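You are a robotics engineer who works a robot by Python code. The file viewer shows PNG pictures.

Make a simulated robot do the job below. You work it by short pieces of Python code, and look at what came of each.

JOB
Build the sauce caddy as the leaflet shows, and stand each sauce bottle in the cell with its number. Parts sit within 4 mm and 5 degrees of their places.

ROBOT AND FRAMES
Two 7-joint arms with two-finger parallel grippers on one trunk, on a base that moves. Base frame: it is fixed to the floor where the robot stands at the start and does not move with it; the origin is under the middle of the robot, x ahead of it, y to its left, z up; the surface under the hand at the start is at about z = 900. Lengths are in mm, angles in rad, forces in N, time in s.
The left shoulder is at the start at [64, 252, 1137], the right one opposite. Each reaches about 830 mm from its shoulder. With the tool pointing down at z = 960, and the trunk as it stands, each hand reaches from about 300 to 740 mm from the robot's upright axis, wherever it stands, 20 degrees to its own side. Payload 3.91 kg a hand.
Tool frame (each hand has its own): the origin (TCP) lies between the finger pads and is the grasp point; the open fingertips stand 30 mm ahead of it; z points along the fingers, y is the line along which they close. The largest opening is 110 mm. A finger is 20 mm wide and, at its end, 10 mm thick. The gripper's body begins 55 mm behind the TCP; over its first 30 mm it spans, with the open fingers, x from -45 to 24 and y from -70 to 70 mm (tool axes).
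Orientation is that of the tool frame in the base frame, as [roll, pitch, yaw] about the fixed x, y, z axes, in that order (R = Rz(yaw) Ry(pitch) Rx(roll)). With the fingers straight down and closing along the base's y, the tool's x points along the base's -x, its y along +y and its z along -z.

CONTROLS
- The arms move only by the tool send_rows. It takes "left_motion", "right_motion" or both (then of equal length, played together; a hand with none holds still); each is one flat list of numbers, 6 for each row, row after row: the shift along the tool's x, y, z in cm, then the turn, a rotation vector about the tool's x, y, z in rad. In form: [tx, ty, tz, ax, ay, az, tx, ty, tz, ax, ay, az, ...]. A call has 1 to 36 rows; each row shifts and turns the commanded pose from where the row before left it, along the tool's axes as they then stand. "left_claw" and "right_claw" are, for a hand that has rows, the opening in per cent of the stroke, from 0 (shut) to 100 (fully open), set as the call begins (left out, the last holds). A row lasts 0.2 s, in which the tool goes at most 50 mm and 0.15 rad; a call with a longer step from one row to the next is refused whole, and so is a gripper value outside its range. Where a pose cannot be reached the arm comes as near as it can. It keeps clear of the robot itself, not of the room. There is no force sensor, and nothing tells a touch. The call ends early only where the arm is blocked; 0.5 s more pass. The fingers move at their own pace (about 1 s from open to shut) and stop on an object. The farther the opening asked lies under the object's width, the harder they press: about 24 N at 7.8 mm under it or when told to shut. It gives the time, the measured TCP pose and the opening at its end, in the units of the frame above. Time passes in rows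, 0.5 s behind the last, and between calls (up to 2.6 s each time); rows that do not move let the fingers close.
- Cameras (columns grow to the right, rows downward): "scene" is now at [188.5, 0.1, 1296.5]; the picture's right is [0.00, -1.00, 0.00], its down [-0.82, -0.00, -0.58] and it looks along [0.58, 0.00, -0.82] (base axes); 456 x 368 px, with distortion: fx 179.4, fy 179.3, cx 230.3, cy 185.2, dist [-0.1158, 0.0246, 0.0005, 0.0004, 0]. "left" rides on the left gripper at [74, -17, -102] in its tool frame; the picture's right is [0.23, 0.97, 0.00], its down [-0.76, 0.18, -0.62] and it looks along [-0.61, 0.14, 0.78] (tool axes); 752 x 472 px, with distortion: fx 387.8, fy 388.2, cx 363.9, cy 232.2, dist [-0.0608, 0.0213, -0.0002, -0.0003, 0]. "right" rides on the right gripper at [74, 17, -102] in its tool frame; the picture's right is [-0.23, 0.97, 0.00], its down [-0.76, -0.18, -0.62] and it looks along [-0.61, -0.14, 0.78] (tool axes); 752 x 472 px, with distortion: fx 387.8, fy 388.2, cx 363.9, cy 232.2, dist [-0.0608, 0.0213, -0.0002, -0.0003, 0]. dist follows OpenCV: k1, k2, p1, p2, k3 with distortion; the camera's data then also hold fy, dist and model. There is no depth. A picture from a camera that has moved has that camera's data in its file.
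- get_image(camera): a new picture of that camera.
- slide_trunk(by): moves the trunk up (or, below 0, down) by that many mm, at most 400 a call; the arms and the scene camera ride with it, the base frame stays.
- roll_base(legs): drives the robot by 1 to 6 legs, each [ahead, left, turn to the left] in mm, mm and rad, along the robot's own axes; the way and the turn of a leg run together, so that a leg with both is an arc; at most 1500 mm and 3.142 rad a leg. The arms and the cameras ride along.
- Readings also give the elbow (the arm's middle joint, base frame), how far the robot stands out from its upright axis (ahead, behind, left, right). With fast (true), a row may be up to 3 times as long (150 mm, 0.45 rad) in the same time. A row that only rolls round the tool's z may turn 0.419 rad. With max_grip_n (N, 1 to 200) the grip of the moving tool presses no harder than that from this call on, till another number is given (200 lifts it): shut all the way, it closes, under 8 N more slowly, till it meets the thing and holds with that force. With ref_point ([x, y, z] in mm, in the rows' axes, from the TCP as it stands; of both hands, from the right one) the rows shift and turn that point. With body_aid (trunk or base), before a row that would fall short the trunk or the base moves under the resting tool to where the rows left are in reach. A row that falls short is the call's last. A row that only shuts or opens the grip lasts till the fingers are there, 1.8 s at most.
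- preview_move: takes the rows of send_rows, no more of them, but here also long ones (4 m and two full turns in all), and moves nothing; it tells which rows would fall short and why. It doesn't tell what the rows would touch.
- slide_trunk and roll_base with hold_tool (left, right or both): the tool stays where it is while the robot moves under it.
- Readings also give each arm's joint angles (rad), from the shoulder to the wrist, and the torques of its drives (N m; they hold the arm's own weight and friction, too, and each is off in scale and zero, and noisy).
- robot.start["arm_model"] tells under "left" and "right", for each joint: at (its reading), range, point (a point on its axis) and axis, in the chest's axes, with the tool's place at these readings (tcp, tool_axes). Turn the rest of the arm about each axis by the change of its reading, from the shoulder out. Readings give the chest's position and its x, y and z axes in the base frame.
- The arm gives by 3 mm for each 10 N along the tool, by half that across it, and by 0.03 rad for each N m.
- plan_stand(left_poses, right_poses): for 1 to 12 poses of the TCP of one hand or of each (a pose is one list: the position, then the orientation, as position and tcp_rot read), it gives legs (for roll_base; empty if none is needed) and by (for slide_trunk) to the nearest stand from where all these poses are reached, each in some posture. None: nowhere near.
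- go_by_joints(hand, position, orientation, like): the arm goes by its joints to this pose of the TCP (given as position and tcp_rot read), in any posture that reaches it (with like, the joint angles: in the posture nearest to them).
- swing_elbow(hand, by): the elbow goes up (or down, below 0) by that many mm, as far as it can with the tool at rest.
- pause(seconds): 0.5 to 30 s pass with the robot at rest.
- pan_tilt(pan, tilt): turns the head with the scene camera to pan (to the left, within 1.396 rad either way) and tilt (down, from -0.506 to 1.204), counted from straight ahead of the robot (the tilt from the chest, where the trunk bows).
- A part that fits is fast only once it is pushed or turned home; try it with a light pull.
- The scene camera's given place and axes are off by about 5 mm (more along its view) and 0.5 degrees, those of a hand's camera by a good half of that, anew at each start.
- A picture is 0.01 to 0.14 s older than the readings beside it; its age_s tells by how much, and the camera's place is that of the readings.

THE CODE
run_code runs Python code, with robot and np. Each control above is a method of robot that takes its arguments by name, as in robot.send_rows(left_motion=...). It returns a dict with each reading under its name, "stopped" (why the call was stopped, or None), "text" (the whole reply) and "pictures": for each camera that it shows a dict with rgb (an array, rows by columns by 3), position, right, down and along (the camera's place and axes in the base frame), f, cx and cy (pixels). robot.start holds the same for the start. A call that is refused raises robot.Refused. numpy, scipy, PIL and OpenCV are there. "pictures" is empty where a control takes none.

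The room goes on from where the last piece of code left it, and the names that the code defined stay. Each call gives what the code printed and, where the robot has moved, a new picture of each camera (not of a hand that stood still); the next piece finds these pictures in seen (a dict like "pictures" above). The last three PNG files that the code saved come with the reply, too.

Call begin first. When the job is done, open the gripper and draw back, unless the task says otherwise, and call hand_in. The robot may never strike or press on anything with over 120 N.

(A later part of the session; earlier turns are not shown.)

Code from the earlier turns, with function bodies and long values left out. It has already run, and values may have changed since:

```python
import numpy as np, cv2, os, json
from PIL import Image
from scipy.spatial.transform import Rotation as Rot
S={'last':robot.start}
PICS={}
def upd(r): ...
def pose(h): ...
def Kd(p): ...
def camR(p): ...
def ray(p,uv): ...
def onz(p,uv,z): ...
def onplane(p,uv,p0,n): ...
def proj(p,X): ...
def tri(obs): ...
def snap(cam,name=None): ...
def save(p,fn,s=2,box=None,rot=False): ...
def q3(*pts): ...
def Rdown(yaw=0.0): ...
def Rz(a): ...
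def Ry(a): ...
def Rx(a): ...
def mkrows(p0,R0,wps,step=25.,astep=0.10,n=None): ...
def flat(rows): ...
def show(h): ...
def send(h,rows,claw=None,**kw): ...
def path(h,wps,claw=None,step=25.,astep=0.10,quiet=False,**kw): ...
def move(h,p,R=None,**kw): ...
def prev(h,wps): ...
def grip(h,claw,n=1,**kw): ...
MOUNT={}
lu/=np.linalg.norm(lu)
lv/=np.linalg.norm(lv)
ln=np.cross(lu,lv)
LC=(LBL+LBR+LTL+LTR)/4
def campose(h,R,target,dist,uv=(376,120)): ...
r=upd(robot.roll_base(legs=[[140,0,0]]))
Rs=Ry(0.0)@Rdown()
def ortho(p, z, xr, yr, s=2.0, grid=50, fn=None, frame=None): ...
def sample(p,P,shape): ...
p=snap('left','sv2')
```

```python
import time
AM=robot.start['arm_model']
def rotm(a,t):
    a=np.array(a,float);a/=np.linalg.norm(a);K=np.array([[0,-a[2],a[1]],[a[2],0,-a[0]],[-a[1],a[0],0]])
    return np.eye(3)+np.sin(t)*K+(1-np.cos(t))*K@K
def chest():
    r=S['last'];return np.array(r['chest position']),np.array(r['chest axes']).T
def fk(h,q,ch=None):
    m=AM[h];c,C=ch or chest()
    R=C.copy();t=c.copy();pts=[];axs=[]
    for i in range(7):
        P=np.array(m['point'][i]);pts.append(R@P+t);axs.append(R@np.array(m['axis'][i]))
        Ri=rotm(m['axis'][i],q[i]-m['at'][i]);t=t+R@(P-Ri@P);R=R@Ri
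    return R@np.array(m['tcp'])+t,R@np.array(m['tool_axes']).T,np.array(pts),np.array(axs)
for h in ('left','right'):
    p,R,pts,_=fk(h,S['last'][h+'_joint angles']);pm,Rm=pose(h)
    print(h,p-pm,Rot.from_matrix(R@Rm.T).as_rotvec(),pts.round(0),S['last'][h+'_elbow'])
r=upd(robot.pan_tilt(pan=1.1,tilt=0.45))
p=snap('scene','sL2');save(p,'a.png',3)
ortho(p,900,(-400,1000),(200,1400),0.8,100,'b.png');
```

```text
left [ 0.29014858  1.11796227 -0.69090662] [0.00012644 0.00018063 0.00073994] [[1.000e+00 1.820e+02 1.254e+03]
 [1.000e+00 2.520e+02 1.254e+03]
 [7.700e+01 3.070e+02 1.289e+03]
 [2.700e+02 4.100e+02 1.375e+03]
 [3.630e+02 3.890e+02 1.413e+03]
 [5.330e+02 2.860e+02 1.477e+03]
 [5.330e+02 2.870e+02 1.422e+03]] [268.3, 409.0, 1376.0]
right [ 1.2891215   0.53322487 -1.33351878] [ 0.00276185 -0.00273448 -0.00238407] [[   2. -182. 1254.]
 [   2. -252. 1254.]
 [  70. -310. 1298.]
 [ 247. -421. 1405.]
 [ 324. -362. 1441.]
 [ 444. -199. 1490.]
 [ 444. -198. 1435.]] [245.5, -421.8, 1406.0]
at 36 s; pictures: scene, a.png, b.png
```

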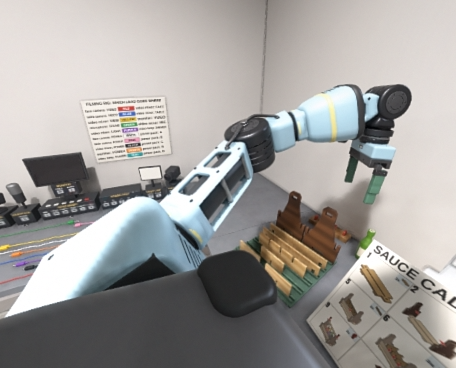

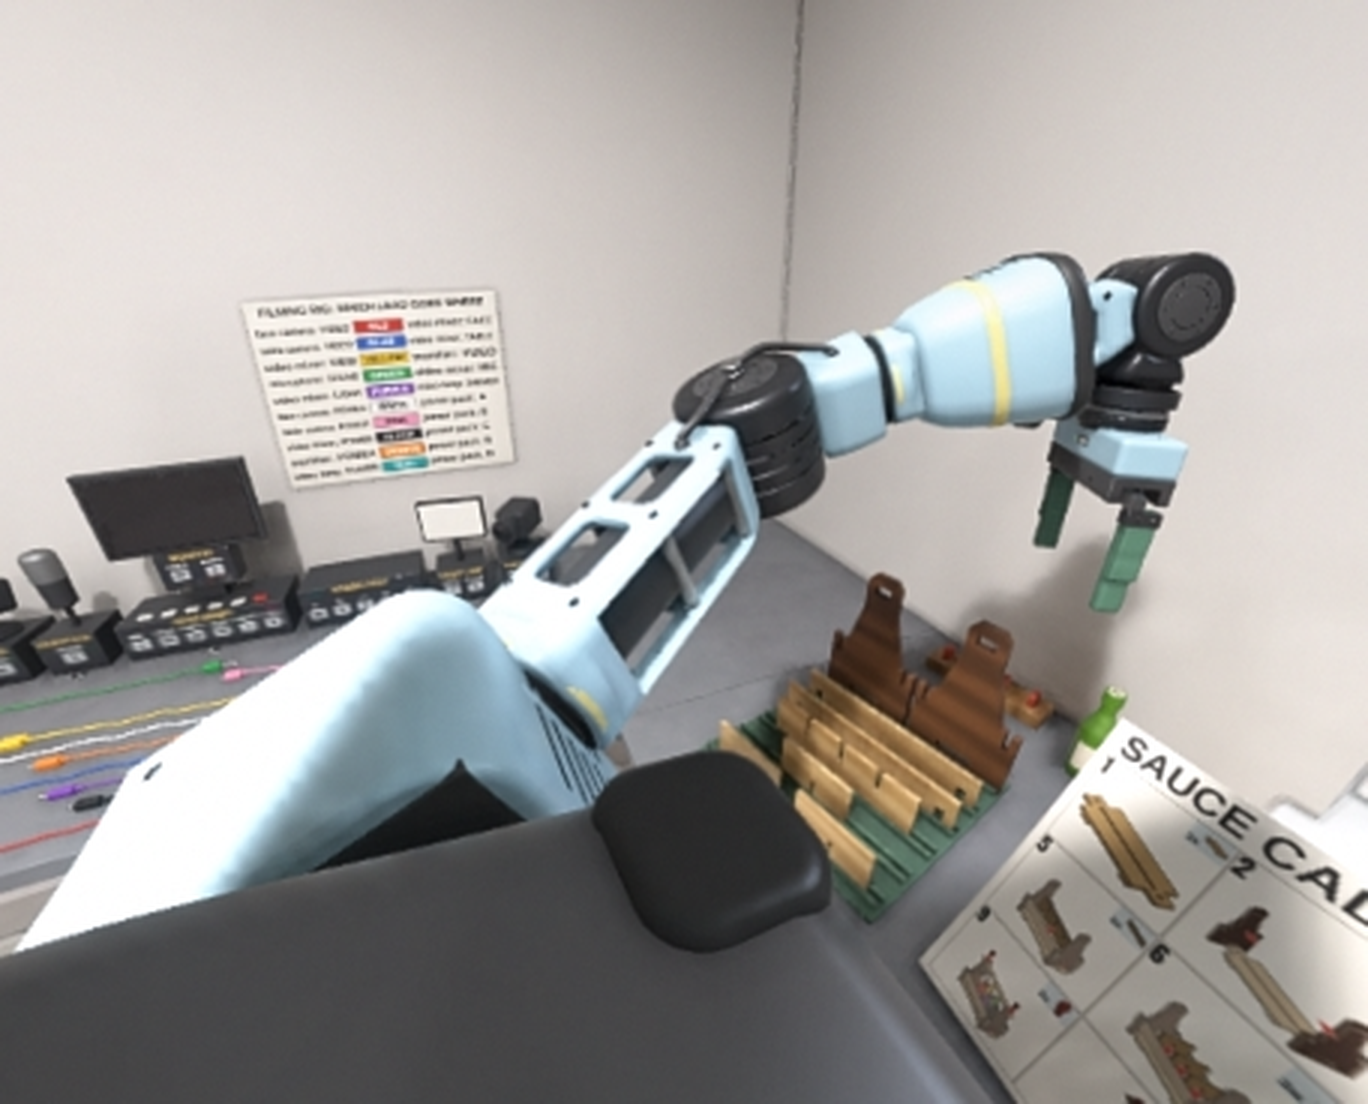

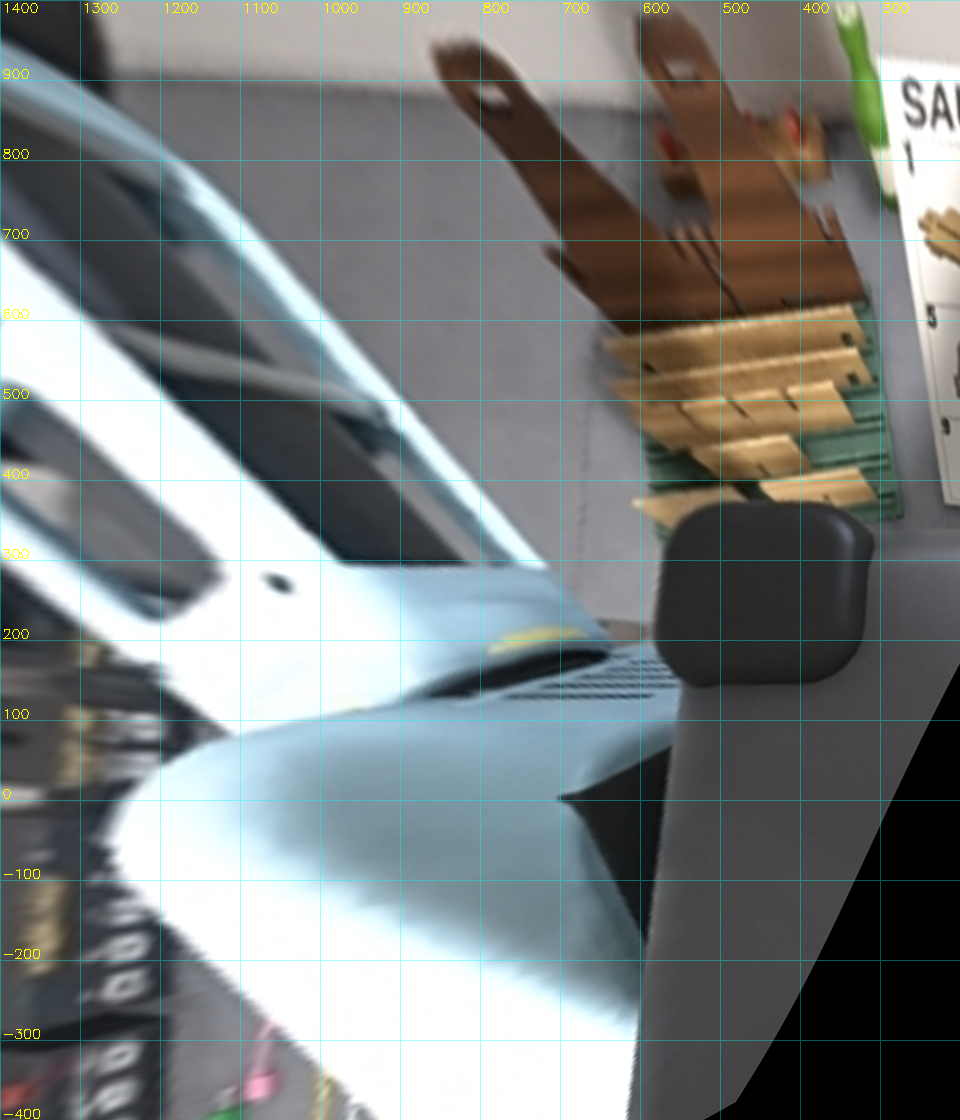

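```python
def ik(h,pt,Rt,q0,ch=None,iters=80,wq=None,qref=None):
    q=np.array(q0,float);lim=np.array(AM[h]['range']);ch=ch or chest()
    for it in range(iters):
        p,R,pts,ax=fk(h,q,ch)
        e=np.r_[(pt-p)/300,Rot.from_matrix(Rt@R.T).as_rotvec()]
        if np.linalg.norm(e)<2e-4: break
        J=np.vstack([np.cross(ax,p-pts).T/300,ax.T])
        W=np.ones(7)
        for k in range(3):
            Jw=J*W;dq=W*(Jw.T@np.linalg.solve(Jw@Jw.T+2e-3*np.eye(6),e))
            bad=((q<=lim[:,0]+0.021)&(dq<0))|((q>=lim[:,1]-0.021)&(dq>0))
            if not bad.any(): break
            W[bad]=0
        m=np.abs(dq).max()
        if m>0.4: dq*=0.4/m
        q=np.clip(q+dq,lim[:,0]+0.02,lim[:,1]-0.02)
    return q,np.linalg.norm(e)
def iks(h,pt,Rt,n=40,ch=None,top=6,pr=True):
    lim=np.array(AM[h]['range']);rng=np.random.default_rng(0);out=[]
    for i in range(n):
        q0=np.array(S['last'][h+'_joint angles']) if i==0 else lim[:,0]+(lim[:,1]-lim[:,0])*(0.15+0.7*rng.random(7))
        q,e=ik(h,np.array(pt,float),Rt,q0,ch)
        if e<1e-3:
            mg=np.minimum(q-lim[:,0],lim[:,1]-q).min();out.append((mg,q,fk(h,q,ch)[2][3]))
    out.sort(key=lambda a:-a[0])
    if pr:
        print(len(out),'solutions')
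        for mg,q,el in out[:top]: print(round(mg,2),q.round(2),el.round(0))
    return out
upd(robot.pan_tilt(pan=0.2,tilt=0.6))
Rl=Rz(-1.2)@Ry(-0.3)@Rdown()
prev('left',[([500,340,1230],Rl)])
o=iks('left',[500,340,1230],Rl)
```

```text
every row is in reach
24 solutions
0.38 [ 2.02  0.95 -1.55  1.43  1.91 -1.63 -0.67] [ 208.  507. 1320.]
0.37 [ 2.    0.95 -1.51  1.43  1.89 -1.64 -0.66] [ 209.  507. 1316.]
0.28 [-0.67  2.29  0.87  1.43 -0.88  1.35  2.32] [ 186.  488. 1402.]
0.24 [-0.61  2.32  0.76  1.43  2.33 -1.31 -0.86] [ 184.  481. 1416.]
0.19 [-0.55  2.37  0.64  1.43 -0.72  1.26  2.23] [ 182.  471. 1431.]
0.17 [ 2.51 -0.23  2.34  1.43 -2.17 -1.42 -2.02] [ 247.  199. 1474.]
at 37 s; pictures: scene
```

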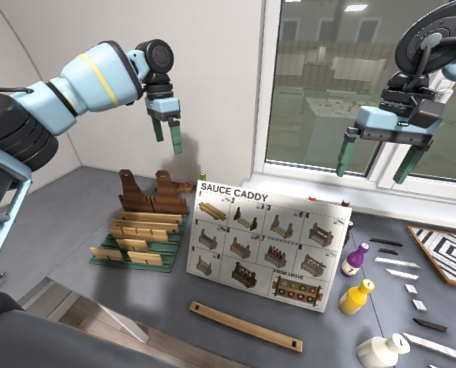

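```python
Rl=Rz(-1.5)@Ry(-0.3)@Rdown()
path('left',[([520,330,1270],Rz(-1.0)@Ry(-0.3)@Rdown()),([540,340,1230],Rl)])
p=snap('left','sv3');save(p,'a.png',2,(0,0,752,330),True)
show('left')
```

```text
left at [ 539.   340.5 1231.4] err [-1.   0.5  1.4] aerr(deg) [-0.3  0.4 -0.4] w 110.1 elb [241.7, 462.9, 1360.9]
left [539.0, 340.5, 1231.4] [-3.134, 0.305, 1.637] w 110.1 elbow [241.7, 462.9, 1360.9] q [-0.977, 2.382, 1.26, 1.094, 2.136, -1.613, -1.173] t 39.7
at 40 s; pictures: scene, left, a.png
```

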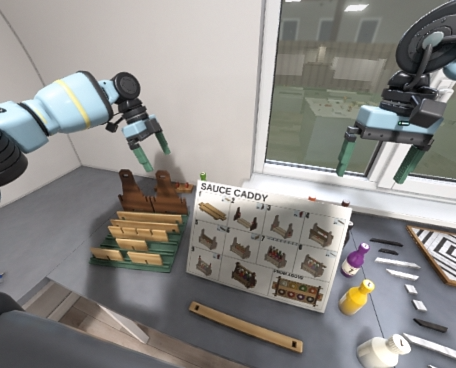

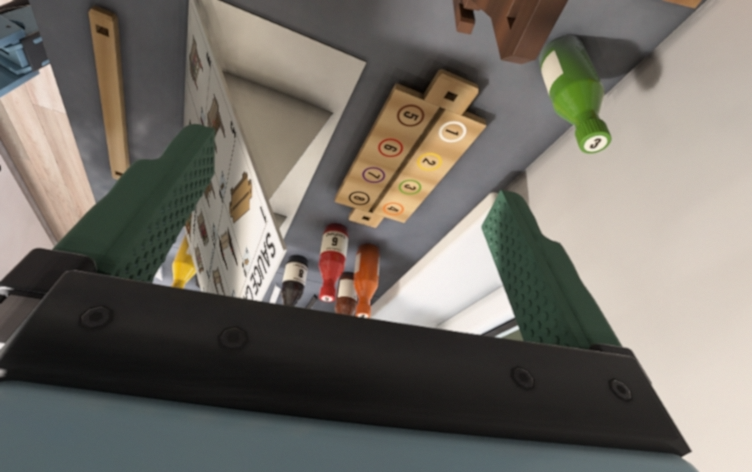

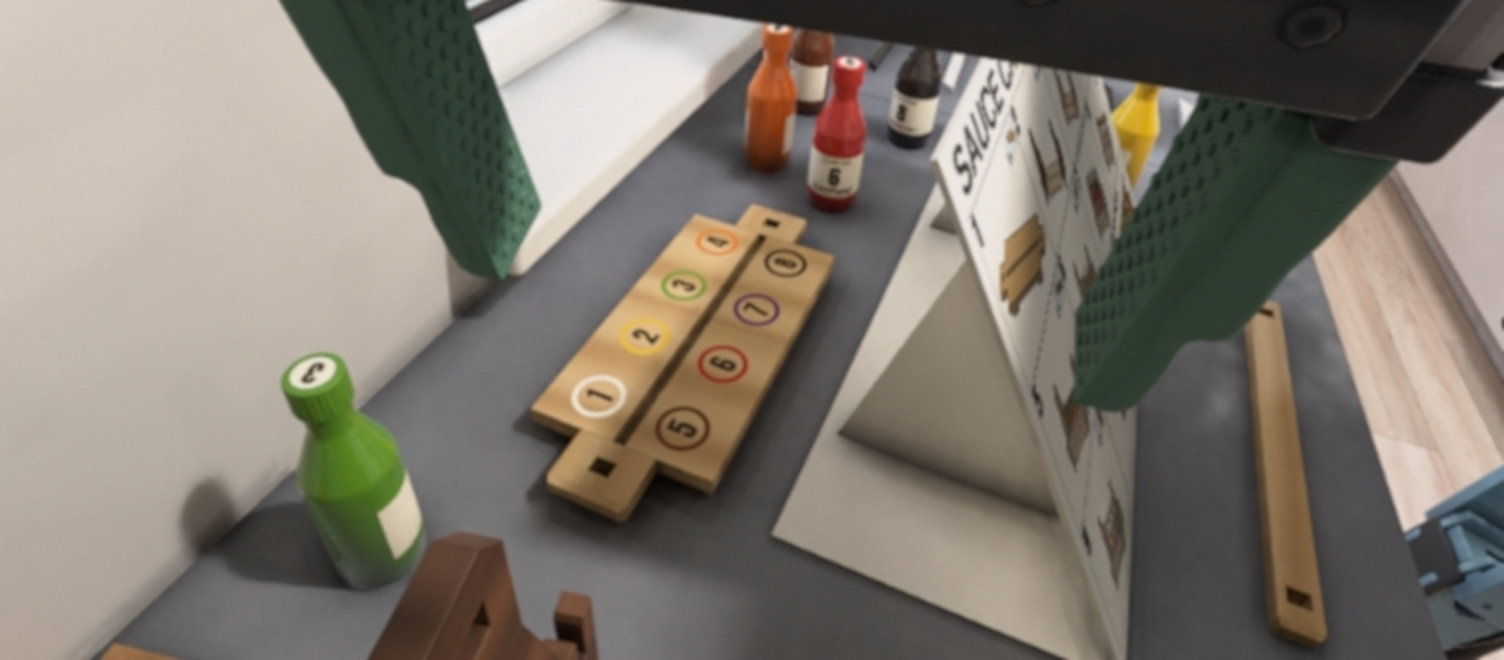

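```python
def snap(cam,name=None):
    r=robot.get_image(camera=cam); upd(r)
    p=r['pictures'][cam]
    p['poses']={h:pose(h) for h in ('left','right')};p['w']={h:S['last'][h+'_width'] for h in ('left','right')};p['cam']=cam
    if name: PICS[name]=p
    return p
r=robot.get_image(camera='left');print(r['text']);print(r.keys())
for h in ('left','right'):
    for i in range(2):
        p=snap(h);t,R=p['poses'][h]
        print(h,t,R.T@(p['position']-t),np.degrees(Rot.from_matrix((R.T@camR(p))@MOUNT[h][1].T).as_rotvec()))
```

```text
taken
dict_keys(['stopped', 'text', 'taken', 'pictures'])
left [ 539.   340.5 1231.4] [  73.19344495  -16.34653707 -103.22824392] [ 0.05146198  0.03743177 -0.08045288]
left [ 539.   340.5 1231.4] [  73.19344495  -16.34653707 -103.22824392] [ 0.05146198  0.03743177 -0.08045288]
right [ 442.6 -197.6 1300.6] [  74.0608612    15.23430556 -103.69380296] [-0.11064066 -0.10778125  0.23437233]
right [ 442.6 -197.6 1300.6] [  74.0608612    15.23430556 -103.69380296] [-0.11064066 -0.10778125  0.23437233]
at 40 s; pictures: none, as the robot has not moved
```

```python
L=[]
for i in range(8):
    p0,R0=pose('left')
    r=upd(robot.send_rows(left_motion=flat(mkrows(p0,R0,[(p0+[-4,0,8],R0)]))))
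    p=snap('right');f=fk('right',r['right_joint angles'])
    g=cv2.cvtColor(p['rgb'],cv2.COLOR_RGB2GRAY).astype(np.float32)[0:170,200:500]
    if i==0:g0=g
    print(r['right_position'],r['right_tcp_rot'],p['position'],p['along'],f[0].round(1),r['chest position'],r['robot x, y, heading'],np.round(cv2.phaseCorrelate(g0,g)[0],2))
print(list(r['pictures'].keys()))
```

```text
[442.3, -197.6, 1300.5] [-3.142, 0.0, -3.139] [ 368.3 -182.7 1404.2] [ 0.6084 -0.1404 -0.7811] [ 442.8 -198.4 1300.7] [-18.6, 0.6, 1256.9] [-7.9, 1.8, 0.0] [0. 0.]
[442.3, -197.6, 1300.6] [-3.142, 0.0, -3.139] [ 368.2 -182.7 1404.3] [ 0.6086 -0.1403 -0.781 ] [ 442.7 -197.7 1300.7] [-18.6, 0.5, 1256.9] [-7.9, 1.8, 0.0] [ 0.03 -0.01]
[442.3, -197.8, 1300.5] [-3.142, 0.0, -3.139] [ 368.2 -182.8 1404.2] [ 0.6085 -0.1403 -0.7811] [ 442.8 -198.7 1300.7] [-18.6, 0.4, 1256.9] [-7.9, 1.8, 0.0] [ 0.14 -0.04]
[442.4, -197.8, 1300.5] [-3.142, 0.0, -3.139] [ 368.3 -182.8 1404.2] [ 0.6085 -0.1403 -0.7811] [ 442.9 -198.7 1300.7] [-18.5, 0.4, 1256.9] [-7.9, 1.8, 0.0] [ 0.09 -0.13]
[442.3, -197.8, 1300.5] [-3.142, 0.0, -3.139] [ 368.2 -182.8 1404.2] [ 0.6085 -0.1403 -0.7811] [ 442.8 -198.7 1300.7] [-18.6, 0.4, 1256.9] [-7.9, 1.8, 0.0] [ 0.15 -0.06]
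[442.4, -197.8, 1300.5] [-3.142, 0.0, -3.139] [ 368.3 -182.8 1404.2] [ 0.6085 -0.1403 -0.7811] [ 442.9 -198.7 1300.7] [-18.5, 0.4, 1256.9] [-7.9, 1.8, 0.0] [ 0.08 -0.09]
[442.3, -197.8, 1300.5] [-3.142, 0.0, -3.139] [ 368.2 -182.8 1404.2] [ 0.6085 -0.1403 -0.781 ] [ 442.8 -198.7 1300.7] [-18.6, 0.4, 1256.9] [-7.9, 1.8, 0.0] [ 0.16 -0.05]
[442.3, -197.7, 1300.6] [-3.142, 0.0, -3.139] [ 368.2 -182.7 1404.3] [ 0.6085 -0.1404 -0.781 ] [ 442.8 -198.5 1300.7] [-18.6, 0.5, 1256.9] [-7.9, 1.8, 0.0] [ 0.12 -0.03]
[]
at 45 s; pictures: scene, left
```

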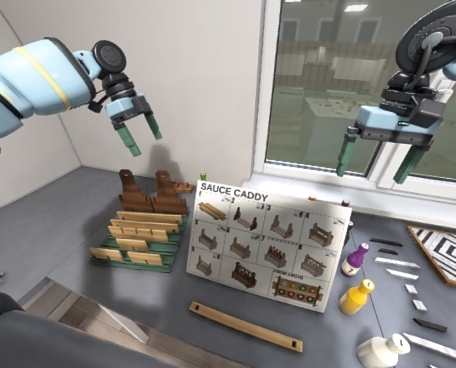

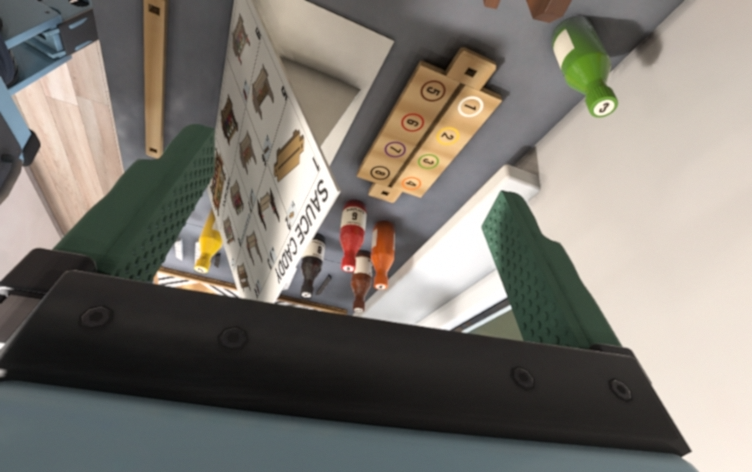

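```python
FING={'left':[],'right':[]}
for c in (100,70,40,15,0):
    r=upd(robot.send_rows(left_motion=[0.]*18,right_motion=[0.]*18,left_claw=c,right_claw=c))
    print(c,r['left_width'],r['right_width'])
    for h in FING: FING[h].append(snap(h))
def mark(p,P,box,s,fn=None,lines=None,col=(255,0,255),im=None):
    if im is None: im=cv2.resize(np.ascontiguousarray(p['rgb'][box[1]:box[3],box[0]:box[2]]),None,fx=s,fy=s,interpolation=cv2.INTER_CUBIC)
    if len(P):
        uv=(proj(p,P)-box[:2]+0.5)*s-0.5
        if lines is None:
            for u in uv: cv2.circle(im,(int(u[0]*16),int(u[1]*16)),32,col,-1,cv2.LINE_AA,4)
        else:
            for a,b in lines: cv2.line(im,tuple((uv[a]*16).astype(int).tolist()),tuple((uv[b]*16).astype(int).tolist()),col,1,cv2.LINE_AA,4)
    if fn: Image.fromarray(im).save(fn)
    return im
NOM={'left':(np.array([74.,-17,-102]),MOUNT['left'][1]),'right':(np.array([74.,17,-102]),MOUNT['right'][1])}
def toolcam(p,h,M=None):
    t,R=(M or NOM)[h];q=dict(p);q.update(position=t,right=R[:,0],down=R[:,1],along=R[:,2]);return q
ims=[]
for i in (0,2):
    p=FING['right'][i];w=p['w']['right']
    P=[[x,s*(w/2+d),z] for s in(-1,1) for x in(-10,10) for d in (0,10) for z in (30,0)]
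    mark(toolcam(p,'right'),P,np.array([150,90,630,300]),3,'ab'[i//2]+'.png')
p=FING['right'][4];save(p,'c.png',5,(250,100,500,330))
```

```text
100 110.1 110.0
70 77.0 77.1
40 44.1 44.0
15 16.8 17.1
0 0.2 0.0
at 51 s; pictures: scene, right, left, a.png, b.png, c.png
```

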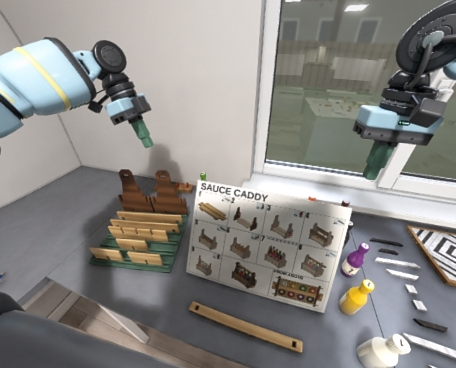

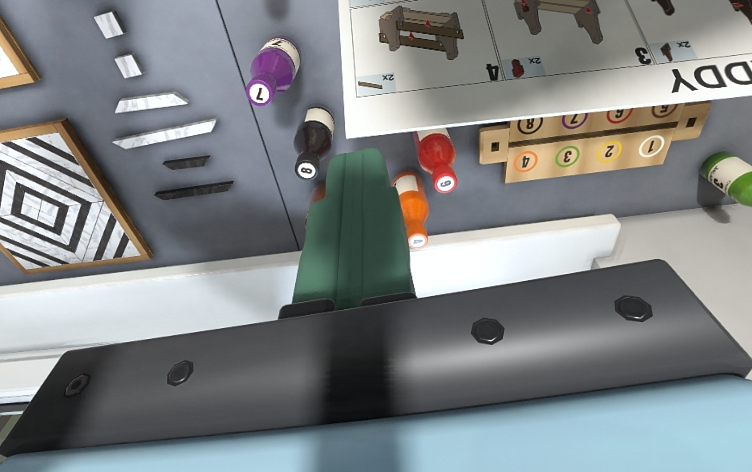

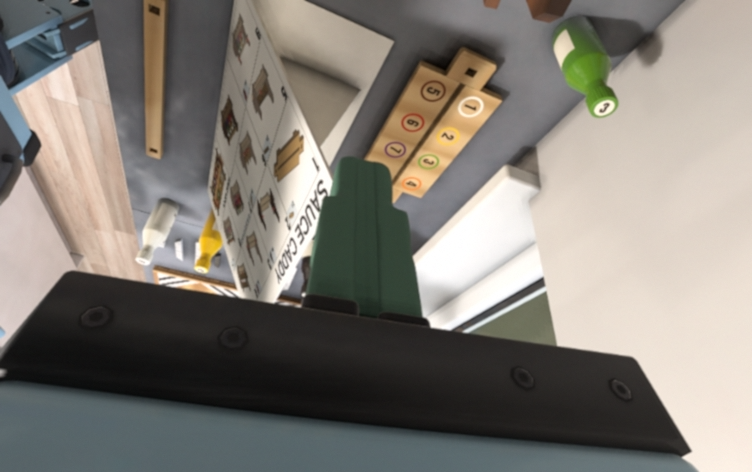

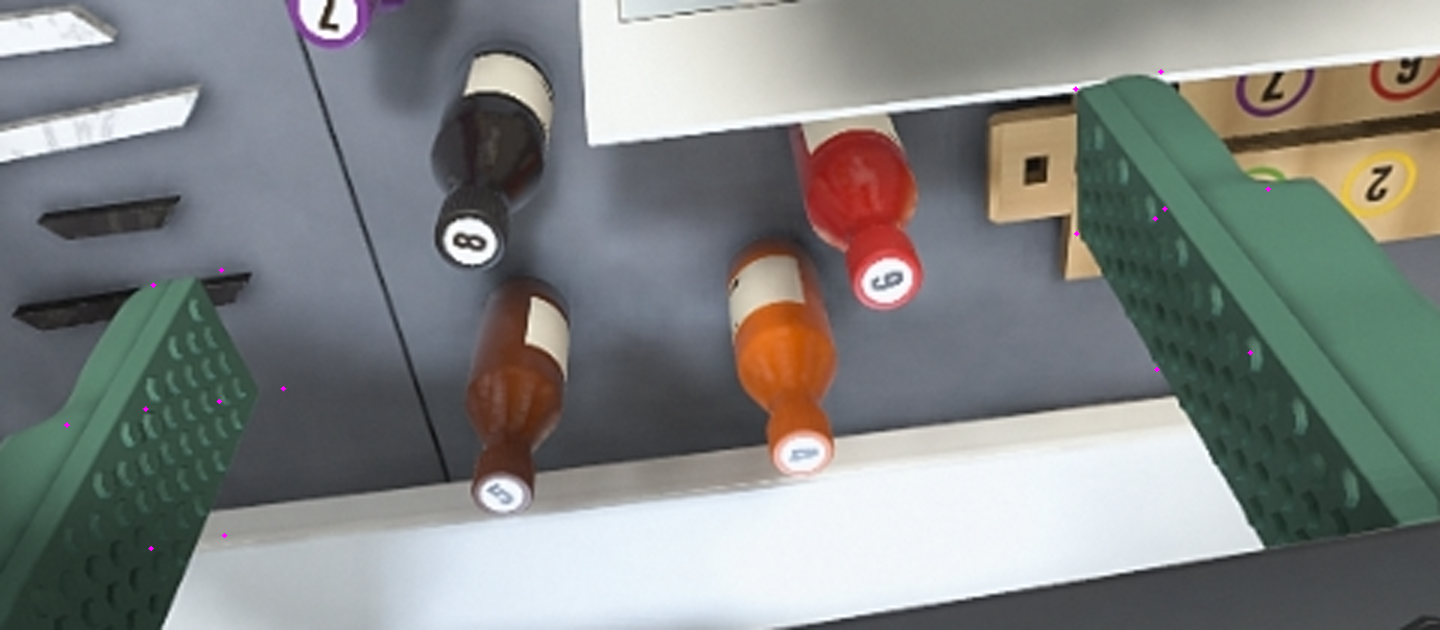

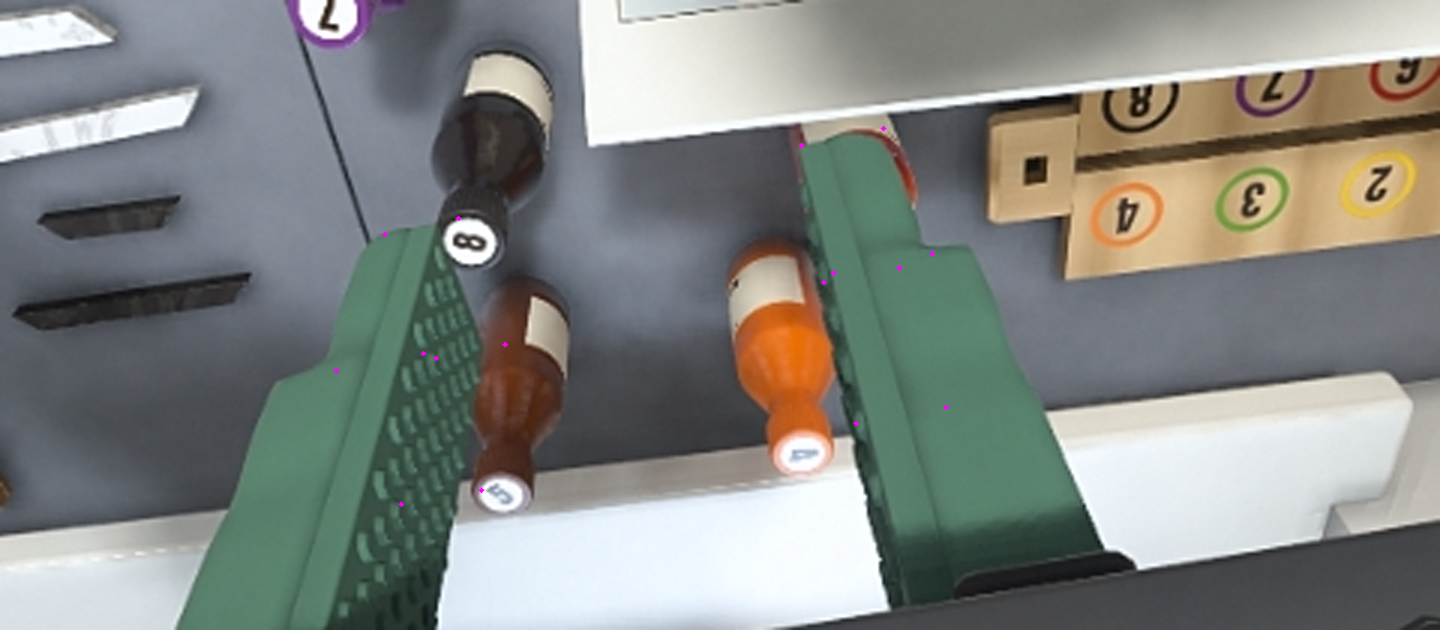

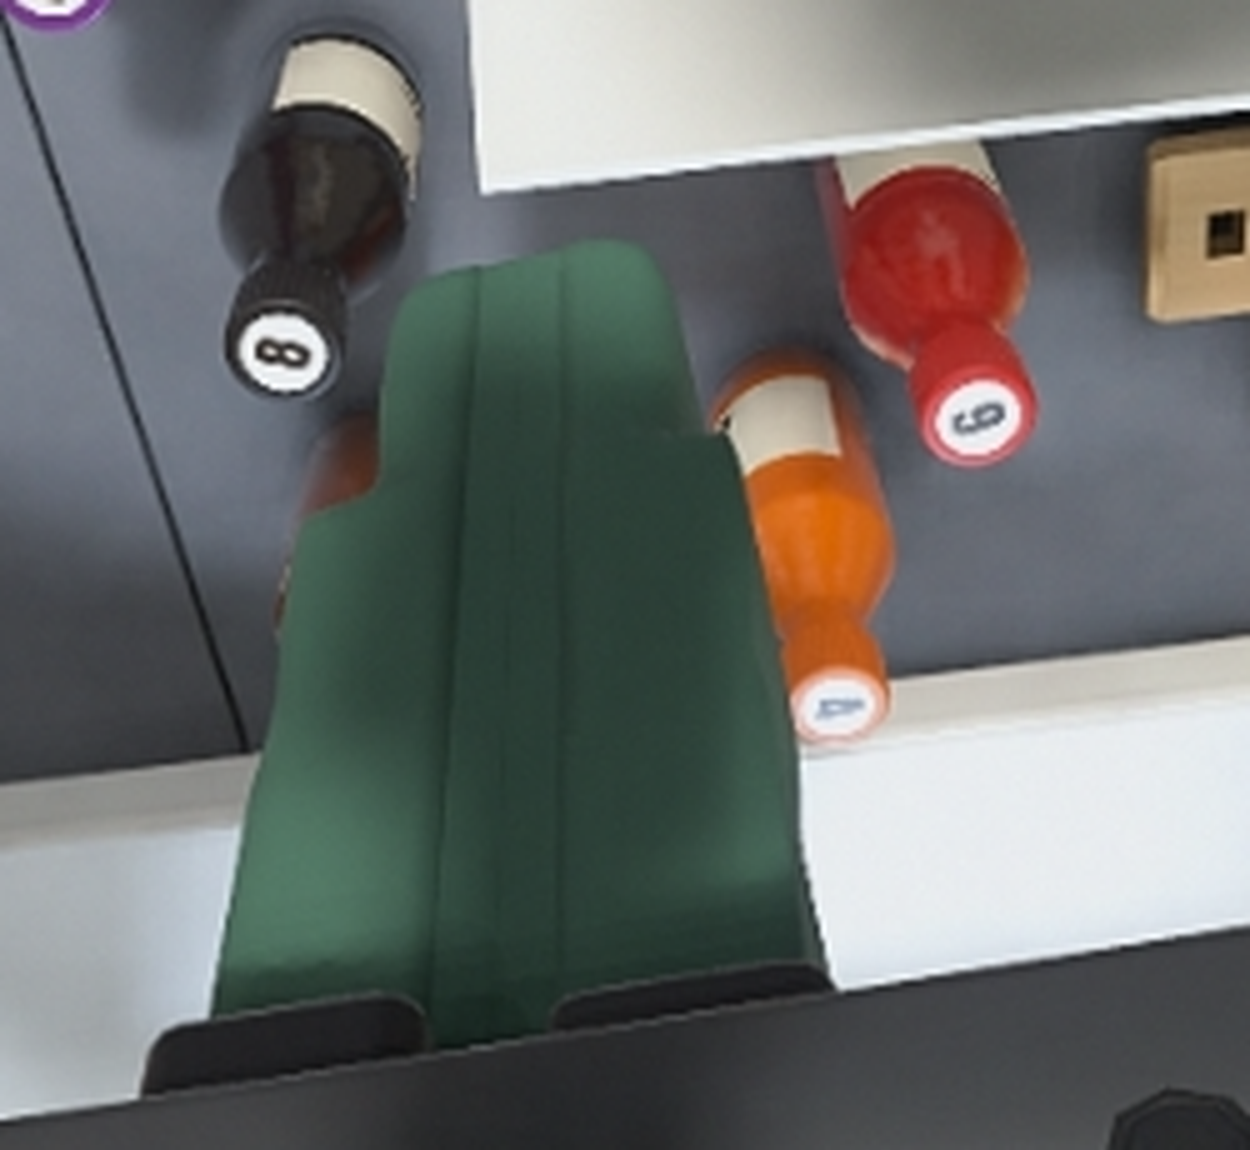

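```python
def zoom(p,c,r=20,s=12,grid=5,gain=1.0):
    x0,y0=int(round(c[0]))-r,int(round(c[1]))-r
    M=np.array([[s,0,(-x0+0.5)*s-0.5],[0,s,(-y0+0.5)*s-0.5]],float)
    im=cv2.warpAffine(np.ascontiguousarray(p['rgb']),M,((2*r+1)*s,(2*r+1)*s),flags=cv2.INTER_CUBIC)
    im=np.clip(im.astype(float)*gain,0,255).astype(np.uint8)
    for k in range(2*r+1):
        pos=int((k+0.5)*s)
        if (x0+k)%grid==0:
            cv2.line(im,(pos,0),(pos,6),(255,255,0),1)
            if (x0+k)%(2*grid)==0: cv2.putText(im,str(x0+k),(pos-12,18),0,0.4,(255,255,0),1)
        if (y0+k)%grid==0:
            cv2.line(im,(0,pos),(6,pos),(255,255,0),1)
            if (y0+k)%(2*grid)==0: cv2.putText(im,str(y0+k),(8,pos+4),0,0.4,(255,255,0),1)
    for k in range(2*r+1):
        for j in range(2*r+1):
            if (x0+k)%grid==0 and (y0+j)%grid==0: cv2.circle(im,(int((k+0.5)*s),int((j+0.5)*s)),1,(255,0,255),-1)
    return im
def sheet(ims,nc,fn):
    while len(ims)%nc: ims.append(np.zeros_like(ims[0]))
    Image.fromarray(np.vstack([np.hstack(ims[i:i+nc]) for i in range(0,len(ims),nc)])).save(fn)
for h,fn in (('right','a.png'),('left','b.png')):
    ims=[]
    for sg in (-1,1):
      for p in FING[h]:
        w=p['w'][h];ims.append(zoom(p,proj(toolcam(p,h),[[10,sg*w/2,30]])[0],15,10,gain=1.5))
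    sheet(ims,5,fn)
```

```text
at 51 s; pictures: a.png, b.png
```

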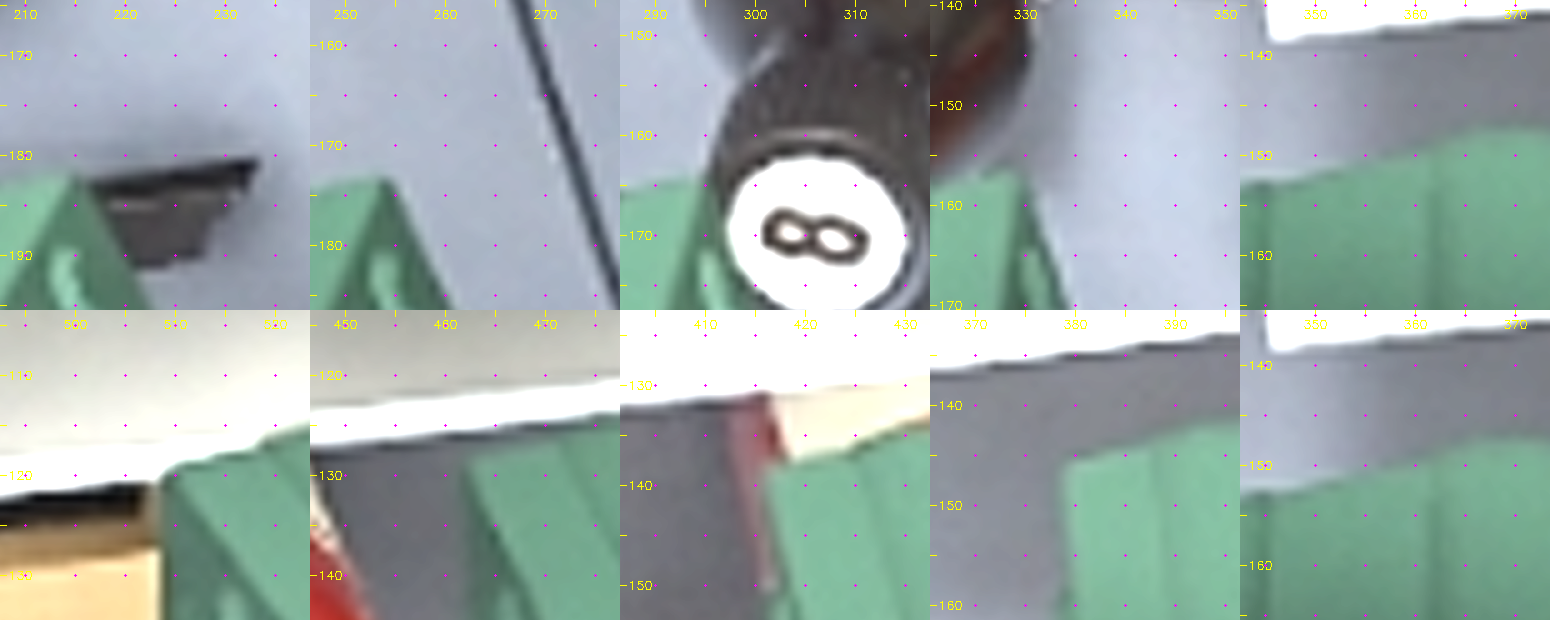

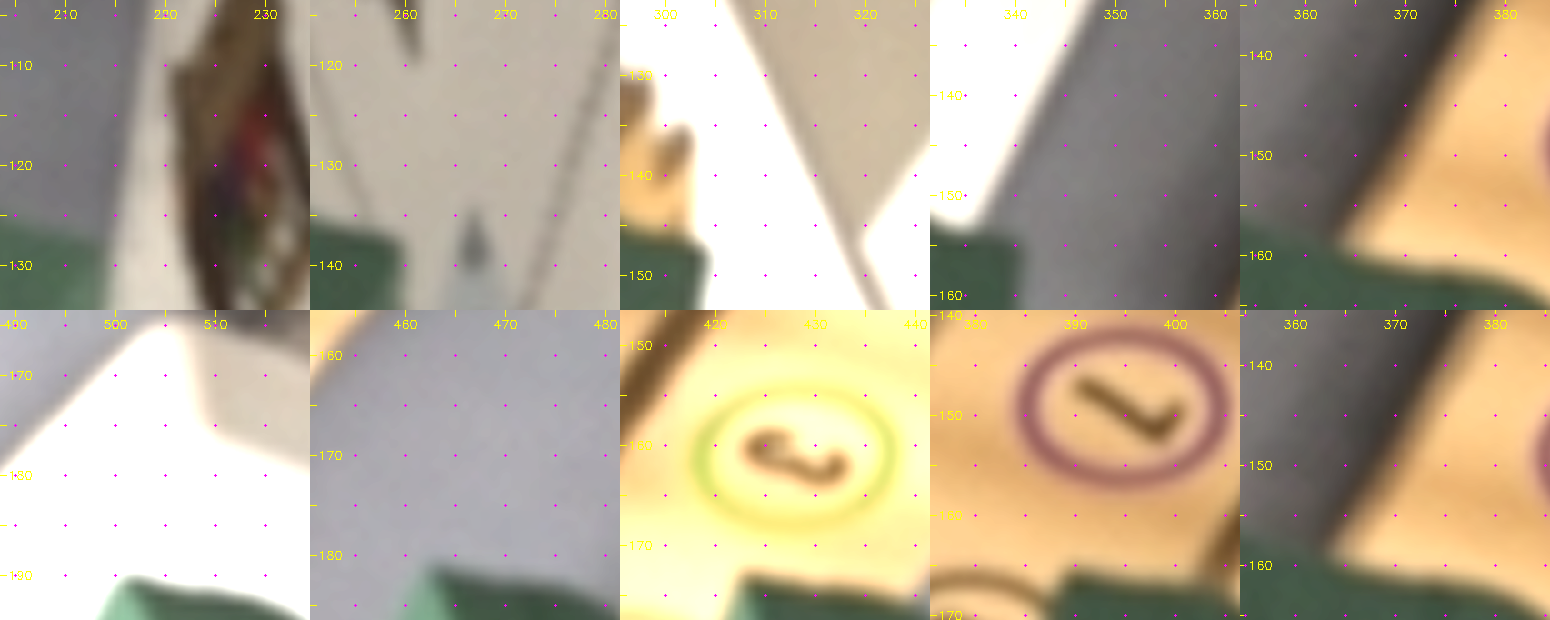

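```python
CMD={}
def fkpose(h):
    f=fk(h,S['last'][h+'_joint angles']);return f[0],f[1]
def resync(h=None):
    for k in ([h] if h else ['left','right']): CMD[k]=pose(k)
resync()
def apply_rows(P,rows):
    p,R=P[0].copy(),P[1].copy()
    for r in rows: p=p+R@np.array(r[:3])*10;R=R@Rot.from_rotvec(r[3:]).as_matrix()
    return p,R
def send(h,rows,claw=None,**kw):
    r=None
    for i in range(0,len(rows),36):
        a={h+'_motion':flat(rows[i:i+36])}
        if claw is not None and i==0: a[h+'_claw']=claw
        r=upd(robot.send_rows(**a,**kw))
        CMD[h]=apply_rows(CMD[h],rows[i:i+36])
        extra=[l for l in r['text'].split('\n') if not any(l.startswith(k) for k in ('time_s','left_','right_','trunk travel','robot x','stands out','chest ','head pan'))]
        if extra: print('NOTE:',extra)
        if r.get('stopped') or any('short' in l for l in extra):
            resync(h);r['bad']=True;break
    return r
def path(h,wps,claw=None,step=25.,astep=0.10,quiet=False,hold=0,**kw):
    p0,R0=CMD[h]
    rows=mkrows(p0,R0,wps,step,astep)+[np.zeros(6)]*hold
    r=send(h,rows,claw,**kw)
    p,R=pose(h)
    Rt=[w[1] for w in wps if w[1] is not None]; Rt=Rt[-1] if Rt else R0
    e=p-np.array(wps[-1][0]);ea=Rot.from_matrix(R@Rt.T).as_rotvec()
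    if not quiet or np.linalg.norm(e)>5: print(h,'at',p,'err',e.round(1),'aerr(deg)',np.degrees(ea).round(1),'w',S['last'][h+'_width'],'elb',S['last'][h+'_elbow'])
    return r
def prev(h,wps,pr=True):
    p0,R0=CMD[h]
    rows=mkrows(p0,R0,wps,48,0.145)
    r=robot.preview_move(**{h+'_motion':flat(rows[:36])})
    if pr: print(r['text'])
    return r['text'].startswith('every row')
def snap(cam,name=None):
    r=robot.get_image(camera=cam)
    p=r['pictures'][cam]
    p['poses']={h:pose(h) for h in ('left','right')};p['w']={h:S['last'][h+'_width'] for h in ('left','right')};p['cam']=cam
    p['fk']={h:fkpose(h) for h in ('left','right')};p['cmd']=dict(CMD);p['last']={k:v for k,v in S['last'].items() if k!='pictures'}
    if name: PICS[name]=p
    return p
CAL={'left':[],'right':[]}
def calviews(h,lst,zmin=1225):
    for yaw,pit,rol,a,b,d in lst:
        R=Rz(yaw)@Ry(-pit)@Rx(rol)@Rdown()
        for k in range(30):
            t=campose(h,R,LC+a*lu+b*lv,d+10*k)
            tips=[t+R@np.array([x,y,z]) for x,y,z in [(0,60,30),(0,-60,30),(-45,70,-55),(-45,-70,-55)]]
            if min((x-LC)@ln for x in tips)>55 and t[2]>1130: break
        if not prev(h,[(t,R)],False): print('skip',yaw,pit,rol,t.round());continue
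        r=move(h,t,R,hold=2,claw=100)
        CAL[h].append(snap(h))
move('right',[400,-150,1290],Rdown(),claw=100)
calviews('right',[(0,0,0,80,40,300),(0.5,0.2,0,60,0,300),(1.0,0.1,0,80,0,300),(0.6,0.5,0.3,60,20,260),(0,0.5,0,60,0,260),(-0.5,0.4,0,100,20,280),(-0.9,0.1,0.2,140,20,300),(-0.3,0.2,0.45,60,20,300),(0.2,0.3,-0.35,140,20,300),(0,0.1,0,0,0,300)])
```

```text
NOTE: ["right joints allow a turn about the tool's z of: [5.411, -1.047]"]
right at [ 397.8 -151.7 1289.9] err [-2.2 -1.7 -0.1] aerr(deg) [ 0.1 -0.3 -0.2] w 110.0 elb [250.1, -412.3, 1409.8]
NOTE: ["right joints allow a turn about the tool's z of: [5.411, -1.222]"]
right at [ 387.3  -83.  1241.9] err [-1.2 -0.7 -0.8] aerr(deg) [ 0.  -0.2 -0.2] w 110.0 elb [276.3, -369.5, 1403.7]
NOTE: ["right joints allow a turn about the tool's z of: [5.76, -0.873]"]
right at [ 345.2  -95.6 1195. ] err [-3.4 -0.2 -0.9] aerr(deg) [ 0.2 -0.2 -0. ] w 110.0 elb [261.1, -419.0, 1376.3]
NOTE: ["right joints allow a turn about the tool's z of: [6.283, -0.175]"]
right at [ 369.9 -140.  1227.9] err [-1.9 -1.6 -0.9] aerr(deg) [ 0.3 -0.1  0.2] w 110.0 elb [253.7, -439.3, 1363.4]
NOTE: ["right joints allow a turn about the tool's z of: [5.76, -0.349]"]
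right at [ 345.7 -179.9 1189.5] err [-1.4 -0.4 -0.1] aerr(deg) [0.1 0.  0. ] w 110.0 elb [158.8, -540.7, 1296.4]
NOTE: ["right joints allow a turn about the tool's z of: [4.363, -1.745]"]
right at [ 324.3  -61.9 1141.3] err [-1.2  0.7 -0.5] aerr(deg) [ 0.1 -0.5 -0.1] w 110.0 elb [299.8, -360.0, 1361.5]
NOTE: ["right joints allow a turn about the tool's z of: [3.84, -2.094]"]
right at [ 334.3  -58.  1180.8] err [-2.8  0.9 -0.7] aerr(deg) [-0.  -0.4 -0.1] w 110.0 elb [299.3, -331.6, 1388.9]
NOTE: ["right joints allow a turn about the tool's z of: [3.84, -2.269]"]
right at [ 349.3 -118.1 1215.7] err [-0.4 -1.  -0.3] aerr(deg) [ 0.3 -0.3  0.1] w 110.0 elb [259.8, -430.8, 1362.7]
NOTE: ["right joints allow a turn about the tool's z of: [4.363, -1.571]"]
right at [ 330.5 -111.4 1194.6] err [-1.5  0.6 -1.5] aerr(deg) [ 0.  -0.4 -0.2] w 110.0 elb [235.1, -482.0, 1321.1]
NOTE: ["right joints allow a turn about the tool's z of: [4.712, -1.396]"]
right at [ 315.3 -101.2 1196.6] err [-1.8 -1.1  0.9] aerr(deg) [-0.2 -0.1 -0.3] w 110.0 elb [278.3, -352.9, 1413.9]
NOTE: ["right joints allow a turn about the tool's z of: [5.236, -1.396]"]
right at [ 359.8   -1.7 1202.5] err [-1.7 -1.  -0.2] aerr(deg) [ 0.1 -0.2 -0.2] w 110.0 elb [307.1, -308.9, 1377.5]
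at 70 s; pictures: scene, right
```

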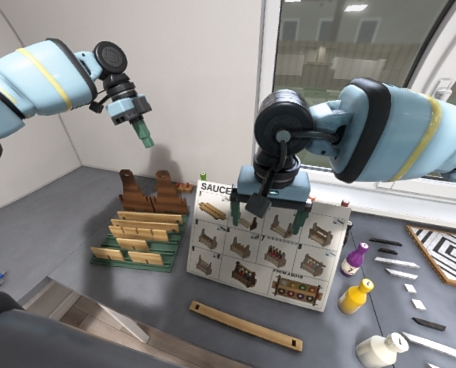

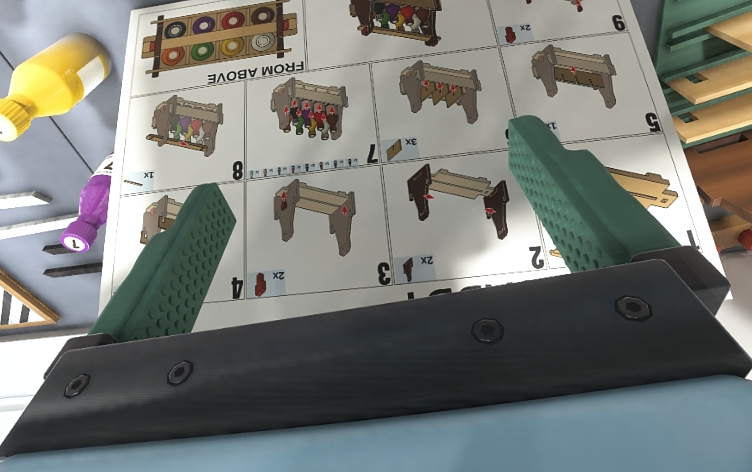

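```python
def send(h,rows,claw=None,**kw):
    r=None
    for i in range(0,len(rows),36):
        a={h+'_motion':flat(rows[i:i+36])}
        if claw is not None and i==0: a[h+'_claw']=claw
        r=upd(robot.send_rows(**a,**kw))
        CMD[h]=apply_rows(CMD[h],rows[i:i+36])
        extra=[l for l in r['text'].split('\n') if not any(l.startswith(k) for k in ('time_s','left_','right_','trunk travel','robot x','stands out','chest ','head pan','left joints allow','right joints allow'))]
        if extra: print('NOTE:',extra)
        if r.get('stopped') or any('short' in l for l in extra):
            resync(h);r['bad']=True;break
    return r
move('right',[330,-330,1290],Rdown())
move('left',[420,250,1290],Rdown(-0.3),claw=100)
calviews('left',[(0,0,0,-80,40,300),(-0.5,0.2,0,-60,0,300),(-1.0,0.1,0,-80,0,300),(-0.6,0.5,-0.3,-60,20,260),(0,0.5,0,-60,0,260),(0.5,0.4,0,-100,20,280),(0.8,0.1,-0.2,-140,20,300),(0.3,0.2,-0.45,-60,20,300),(-0.2,0.3,0.35,-140,20,300),(0,0.1,0,-20,0,300)])
```

```text
right at [ 327.6 -331.5 1287.7] err [-2.4 -1.5 -2.3] aerr(deg) [0.3 0.  0.1] w 110.0 elb [141.9, -542.7, 1347.3]
left at [ 419.8  249.6 1289.9] err [-0.2 -0.4 -0.1] aerr(deg) [-0.  -0.2  0.4] w 110.1 elb [184.5, 449.4, 1453.0]
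skip 0 0 0 [ 408.   61. 1245.]
skip -0.5 0.2 0 [ 353.   79. 1198.]
left at [ 382.   117.4 1204. ] err [-0.1  0.3 -0.8] aerr(deg) [-0.1 -0.  -0. ] w 110.1 elb [239.4, 413.3, 1425.9]
left at [ 373.6  134.9 1166.4] err [-0.6 -1.2 -0.3] aerr(deg) [ 0.3 -0.3 -0.1] w 110.1 elb [195.4, 503.0, 1362.9]
skip 0 0.5 0 [ 339.   47. 1145.]
skip 0.5 0.4 0 [ 368.   43. 1185.]
left at [ 391.7  111.1 1222.8] err [-0.3 -0.6 -0.2] aerr(deg) [ 0.  -0.1  0.4] w 110.1 elb [236.4, 407.3, 1428.2]
left at [ 350.5   95.2 1206.7] err [ 0.6 -0.7 -0.2] aerr(deg) [ 0.2 -0.1  0.2] w 110.1 elb [220.1, 460.3, 1391.0]
skip -0.2 0.3 0.35 [ 346.   81. 1193.]
skip 0 0.1 0 [ 366.    3. 1205.]
at 86 s; pictures: scene, right, left
```

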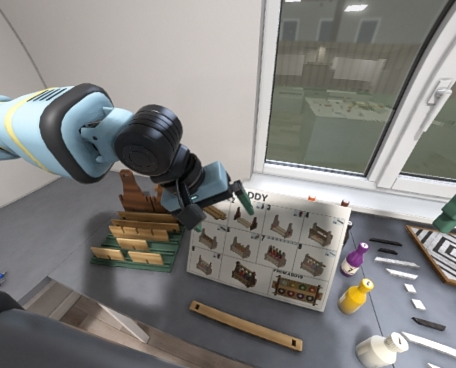

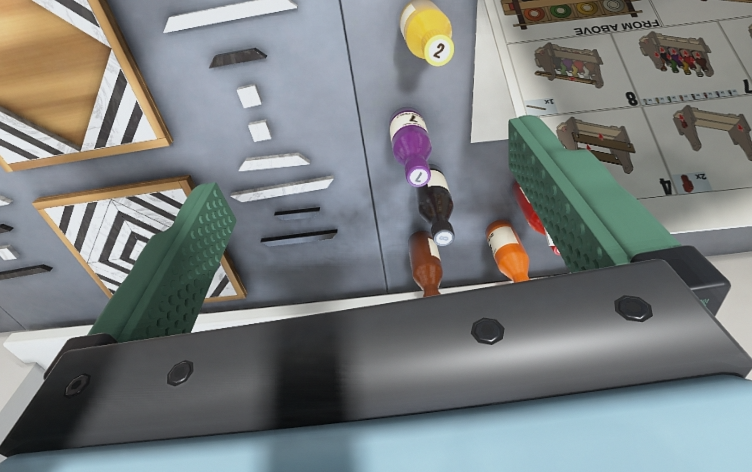

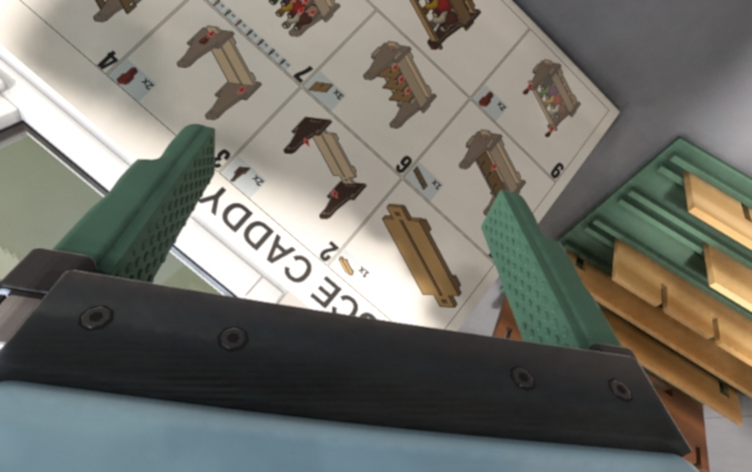

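```python
path('left',[([340,150,1270],Rdown()),([330,330,1300],Rdown())])
show('left')
o=iks('left',[330,330,1300],Rdown(),60,top=14)
```

```text
left at [ 329.4  328.4 1299. ] err [-0.6 -1.6 -1. ] aerr(deg) [ 0.2 -0.3 -0. ] w 110.1 elb [123.5, 534.4, 1384.9]
left [329.4, 328.4, 1299.0] [3.138, 0.005, 3.141] w 110.1 elbow [123.5, 534.4, 1384.9] q [-0.583, 2.049, 1.281, 1.944, 2.096, -1.866, 0.874] t 89.9
27 solutions
0.36 [-0.16  2.2   0.7   1.93  2.25 -1.63  0.7 ] [  81.  509. 1453.]
0.36 [-0.15  2.21  0.7   1.93  2.25 -1.62  0.7 ] [  81.  509. 1455.]
0.35 [-0.2   2.17  0.77  1.93  2.23 -1.66  0.73] [  87.  514. 1444.]
0.33 [-0.11  2.24  0.63  1.93  2.28 -1.59  0.67] [  75.  502. 1465.]
0.25 [-0.36  2.1   0.99  1.93  2.16 -1.76  0.8 ] [ 103.  526. 1417.]
0.2 [ 2.77  1.04 -2.13  1.93 -0.98  1.77 -2.34] [ 105.  527. 1414.]
0.14 [-0.59  2.05  1.28  1.93  2.1  -1.87  0.87] [ 123.  534. 1386.]
0.09 [ 2.44  1.1  -1.72  1.93  2.07 -1.92  0.9 ] [ 132.  536. 1372.]
0.09 [ 2.44  1.1  -1.72  1.93  2.07 -1.92  0.9 ] [ 132.  536. 1372.]
0.09 [ 2.44  1.1  -1.71  1.93 -1.07  1.92 -2.24] [ 133.  536. 1371.]
0.08 [ 2.43  1.1  -1.7   1.93 -1.07  1.92 -2.24] [ 133.  536. 1371.]
0.07 [ 2.9   0.99 -2.31  1.93  2.21 -1.69  0.75] [  92.  518. 1436.]
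0.06 [ 0.07  2.5   0.28  1.93  2.49 -1.37  0.44] [  46.  444. 1526.]
0.05 [ 2.92  0.98 -2.34  1.93  2.21 -1.68  0.74] [  89.  517. 1440.]
at 90 s; pictures: scene, left
```

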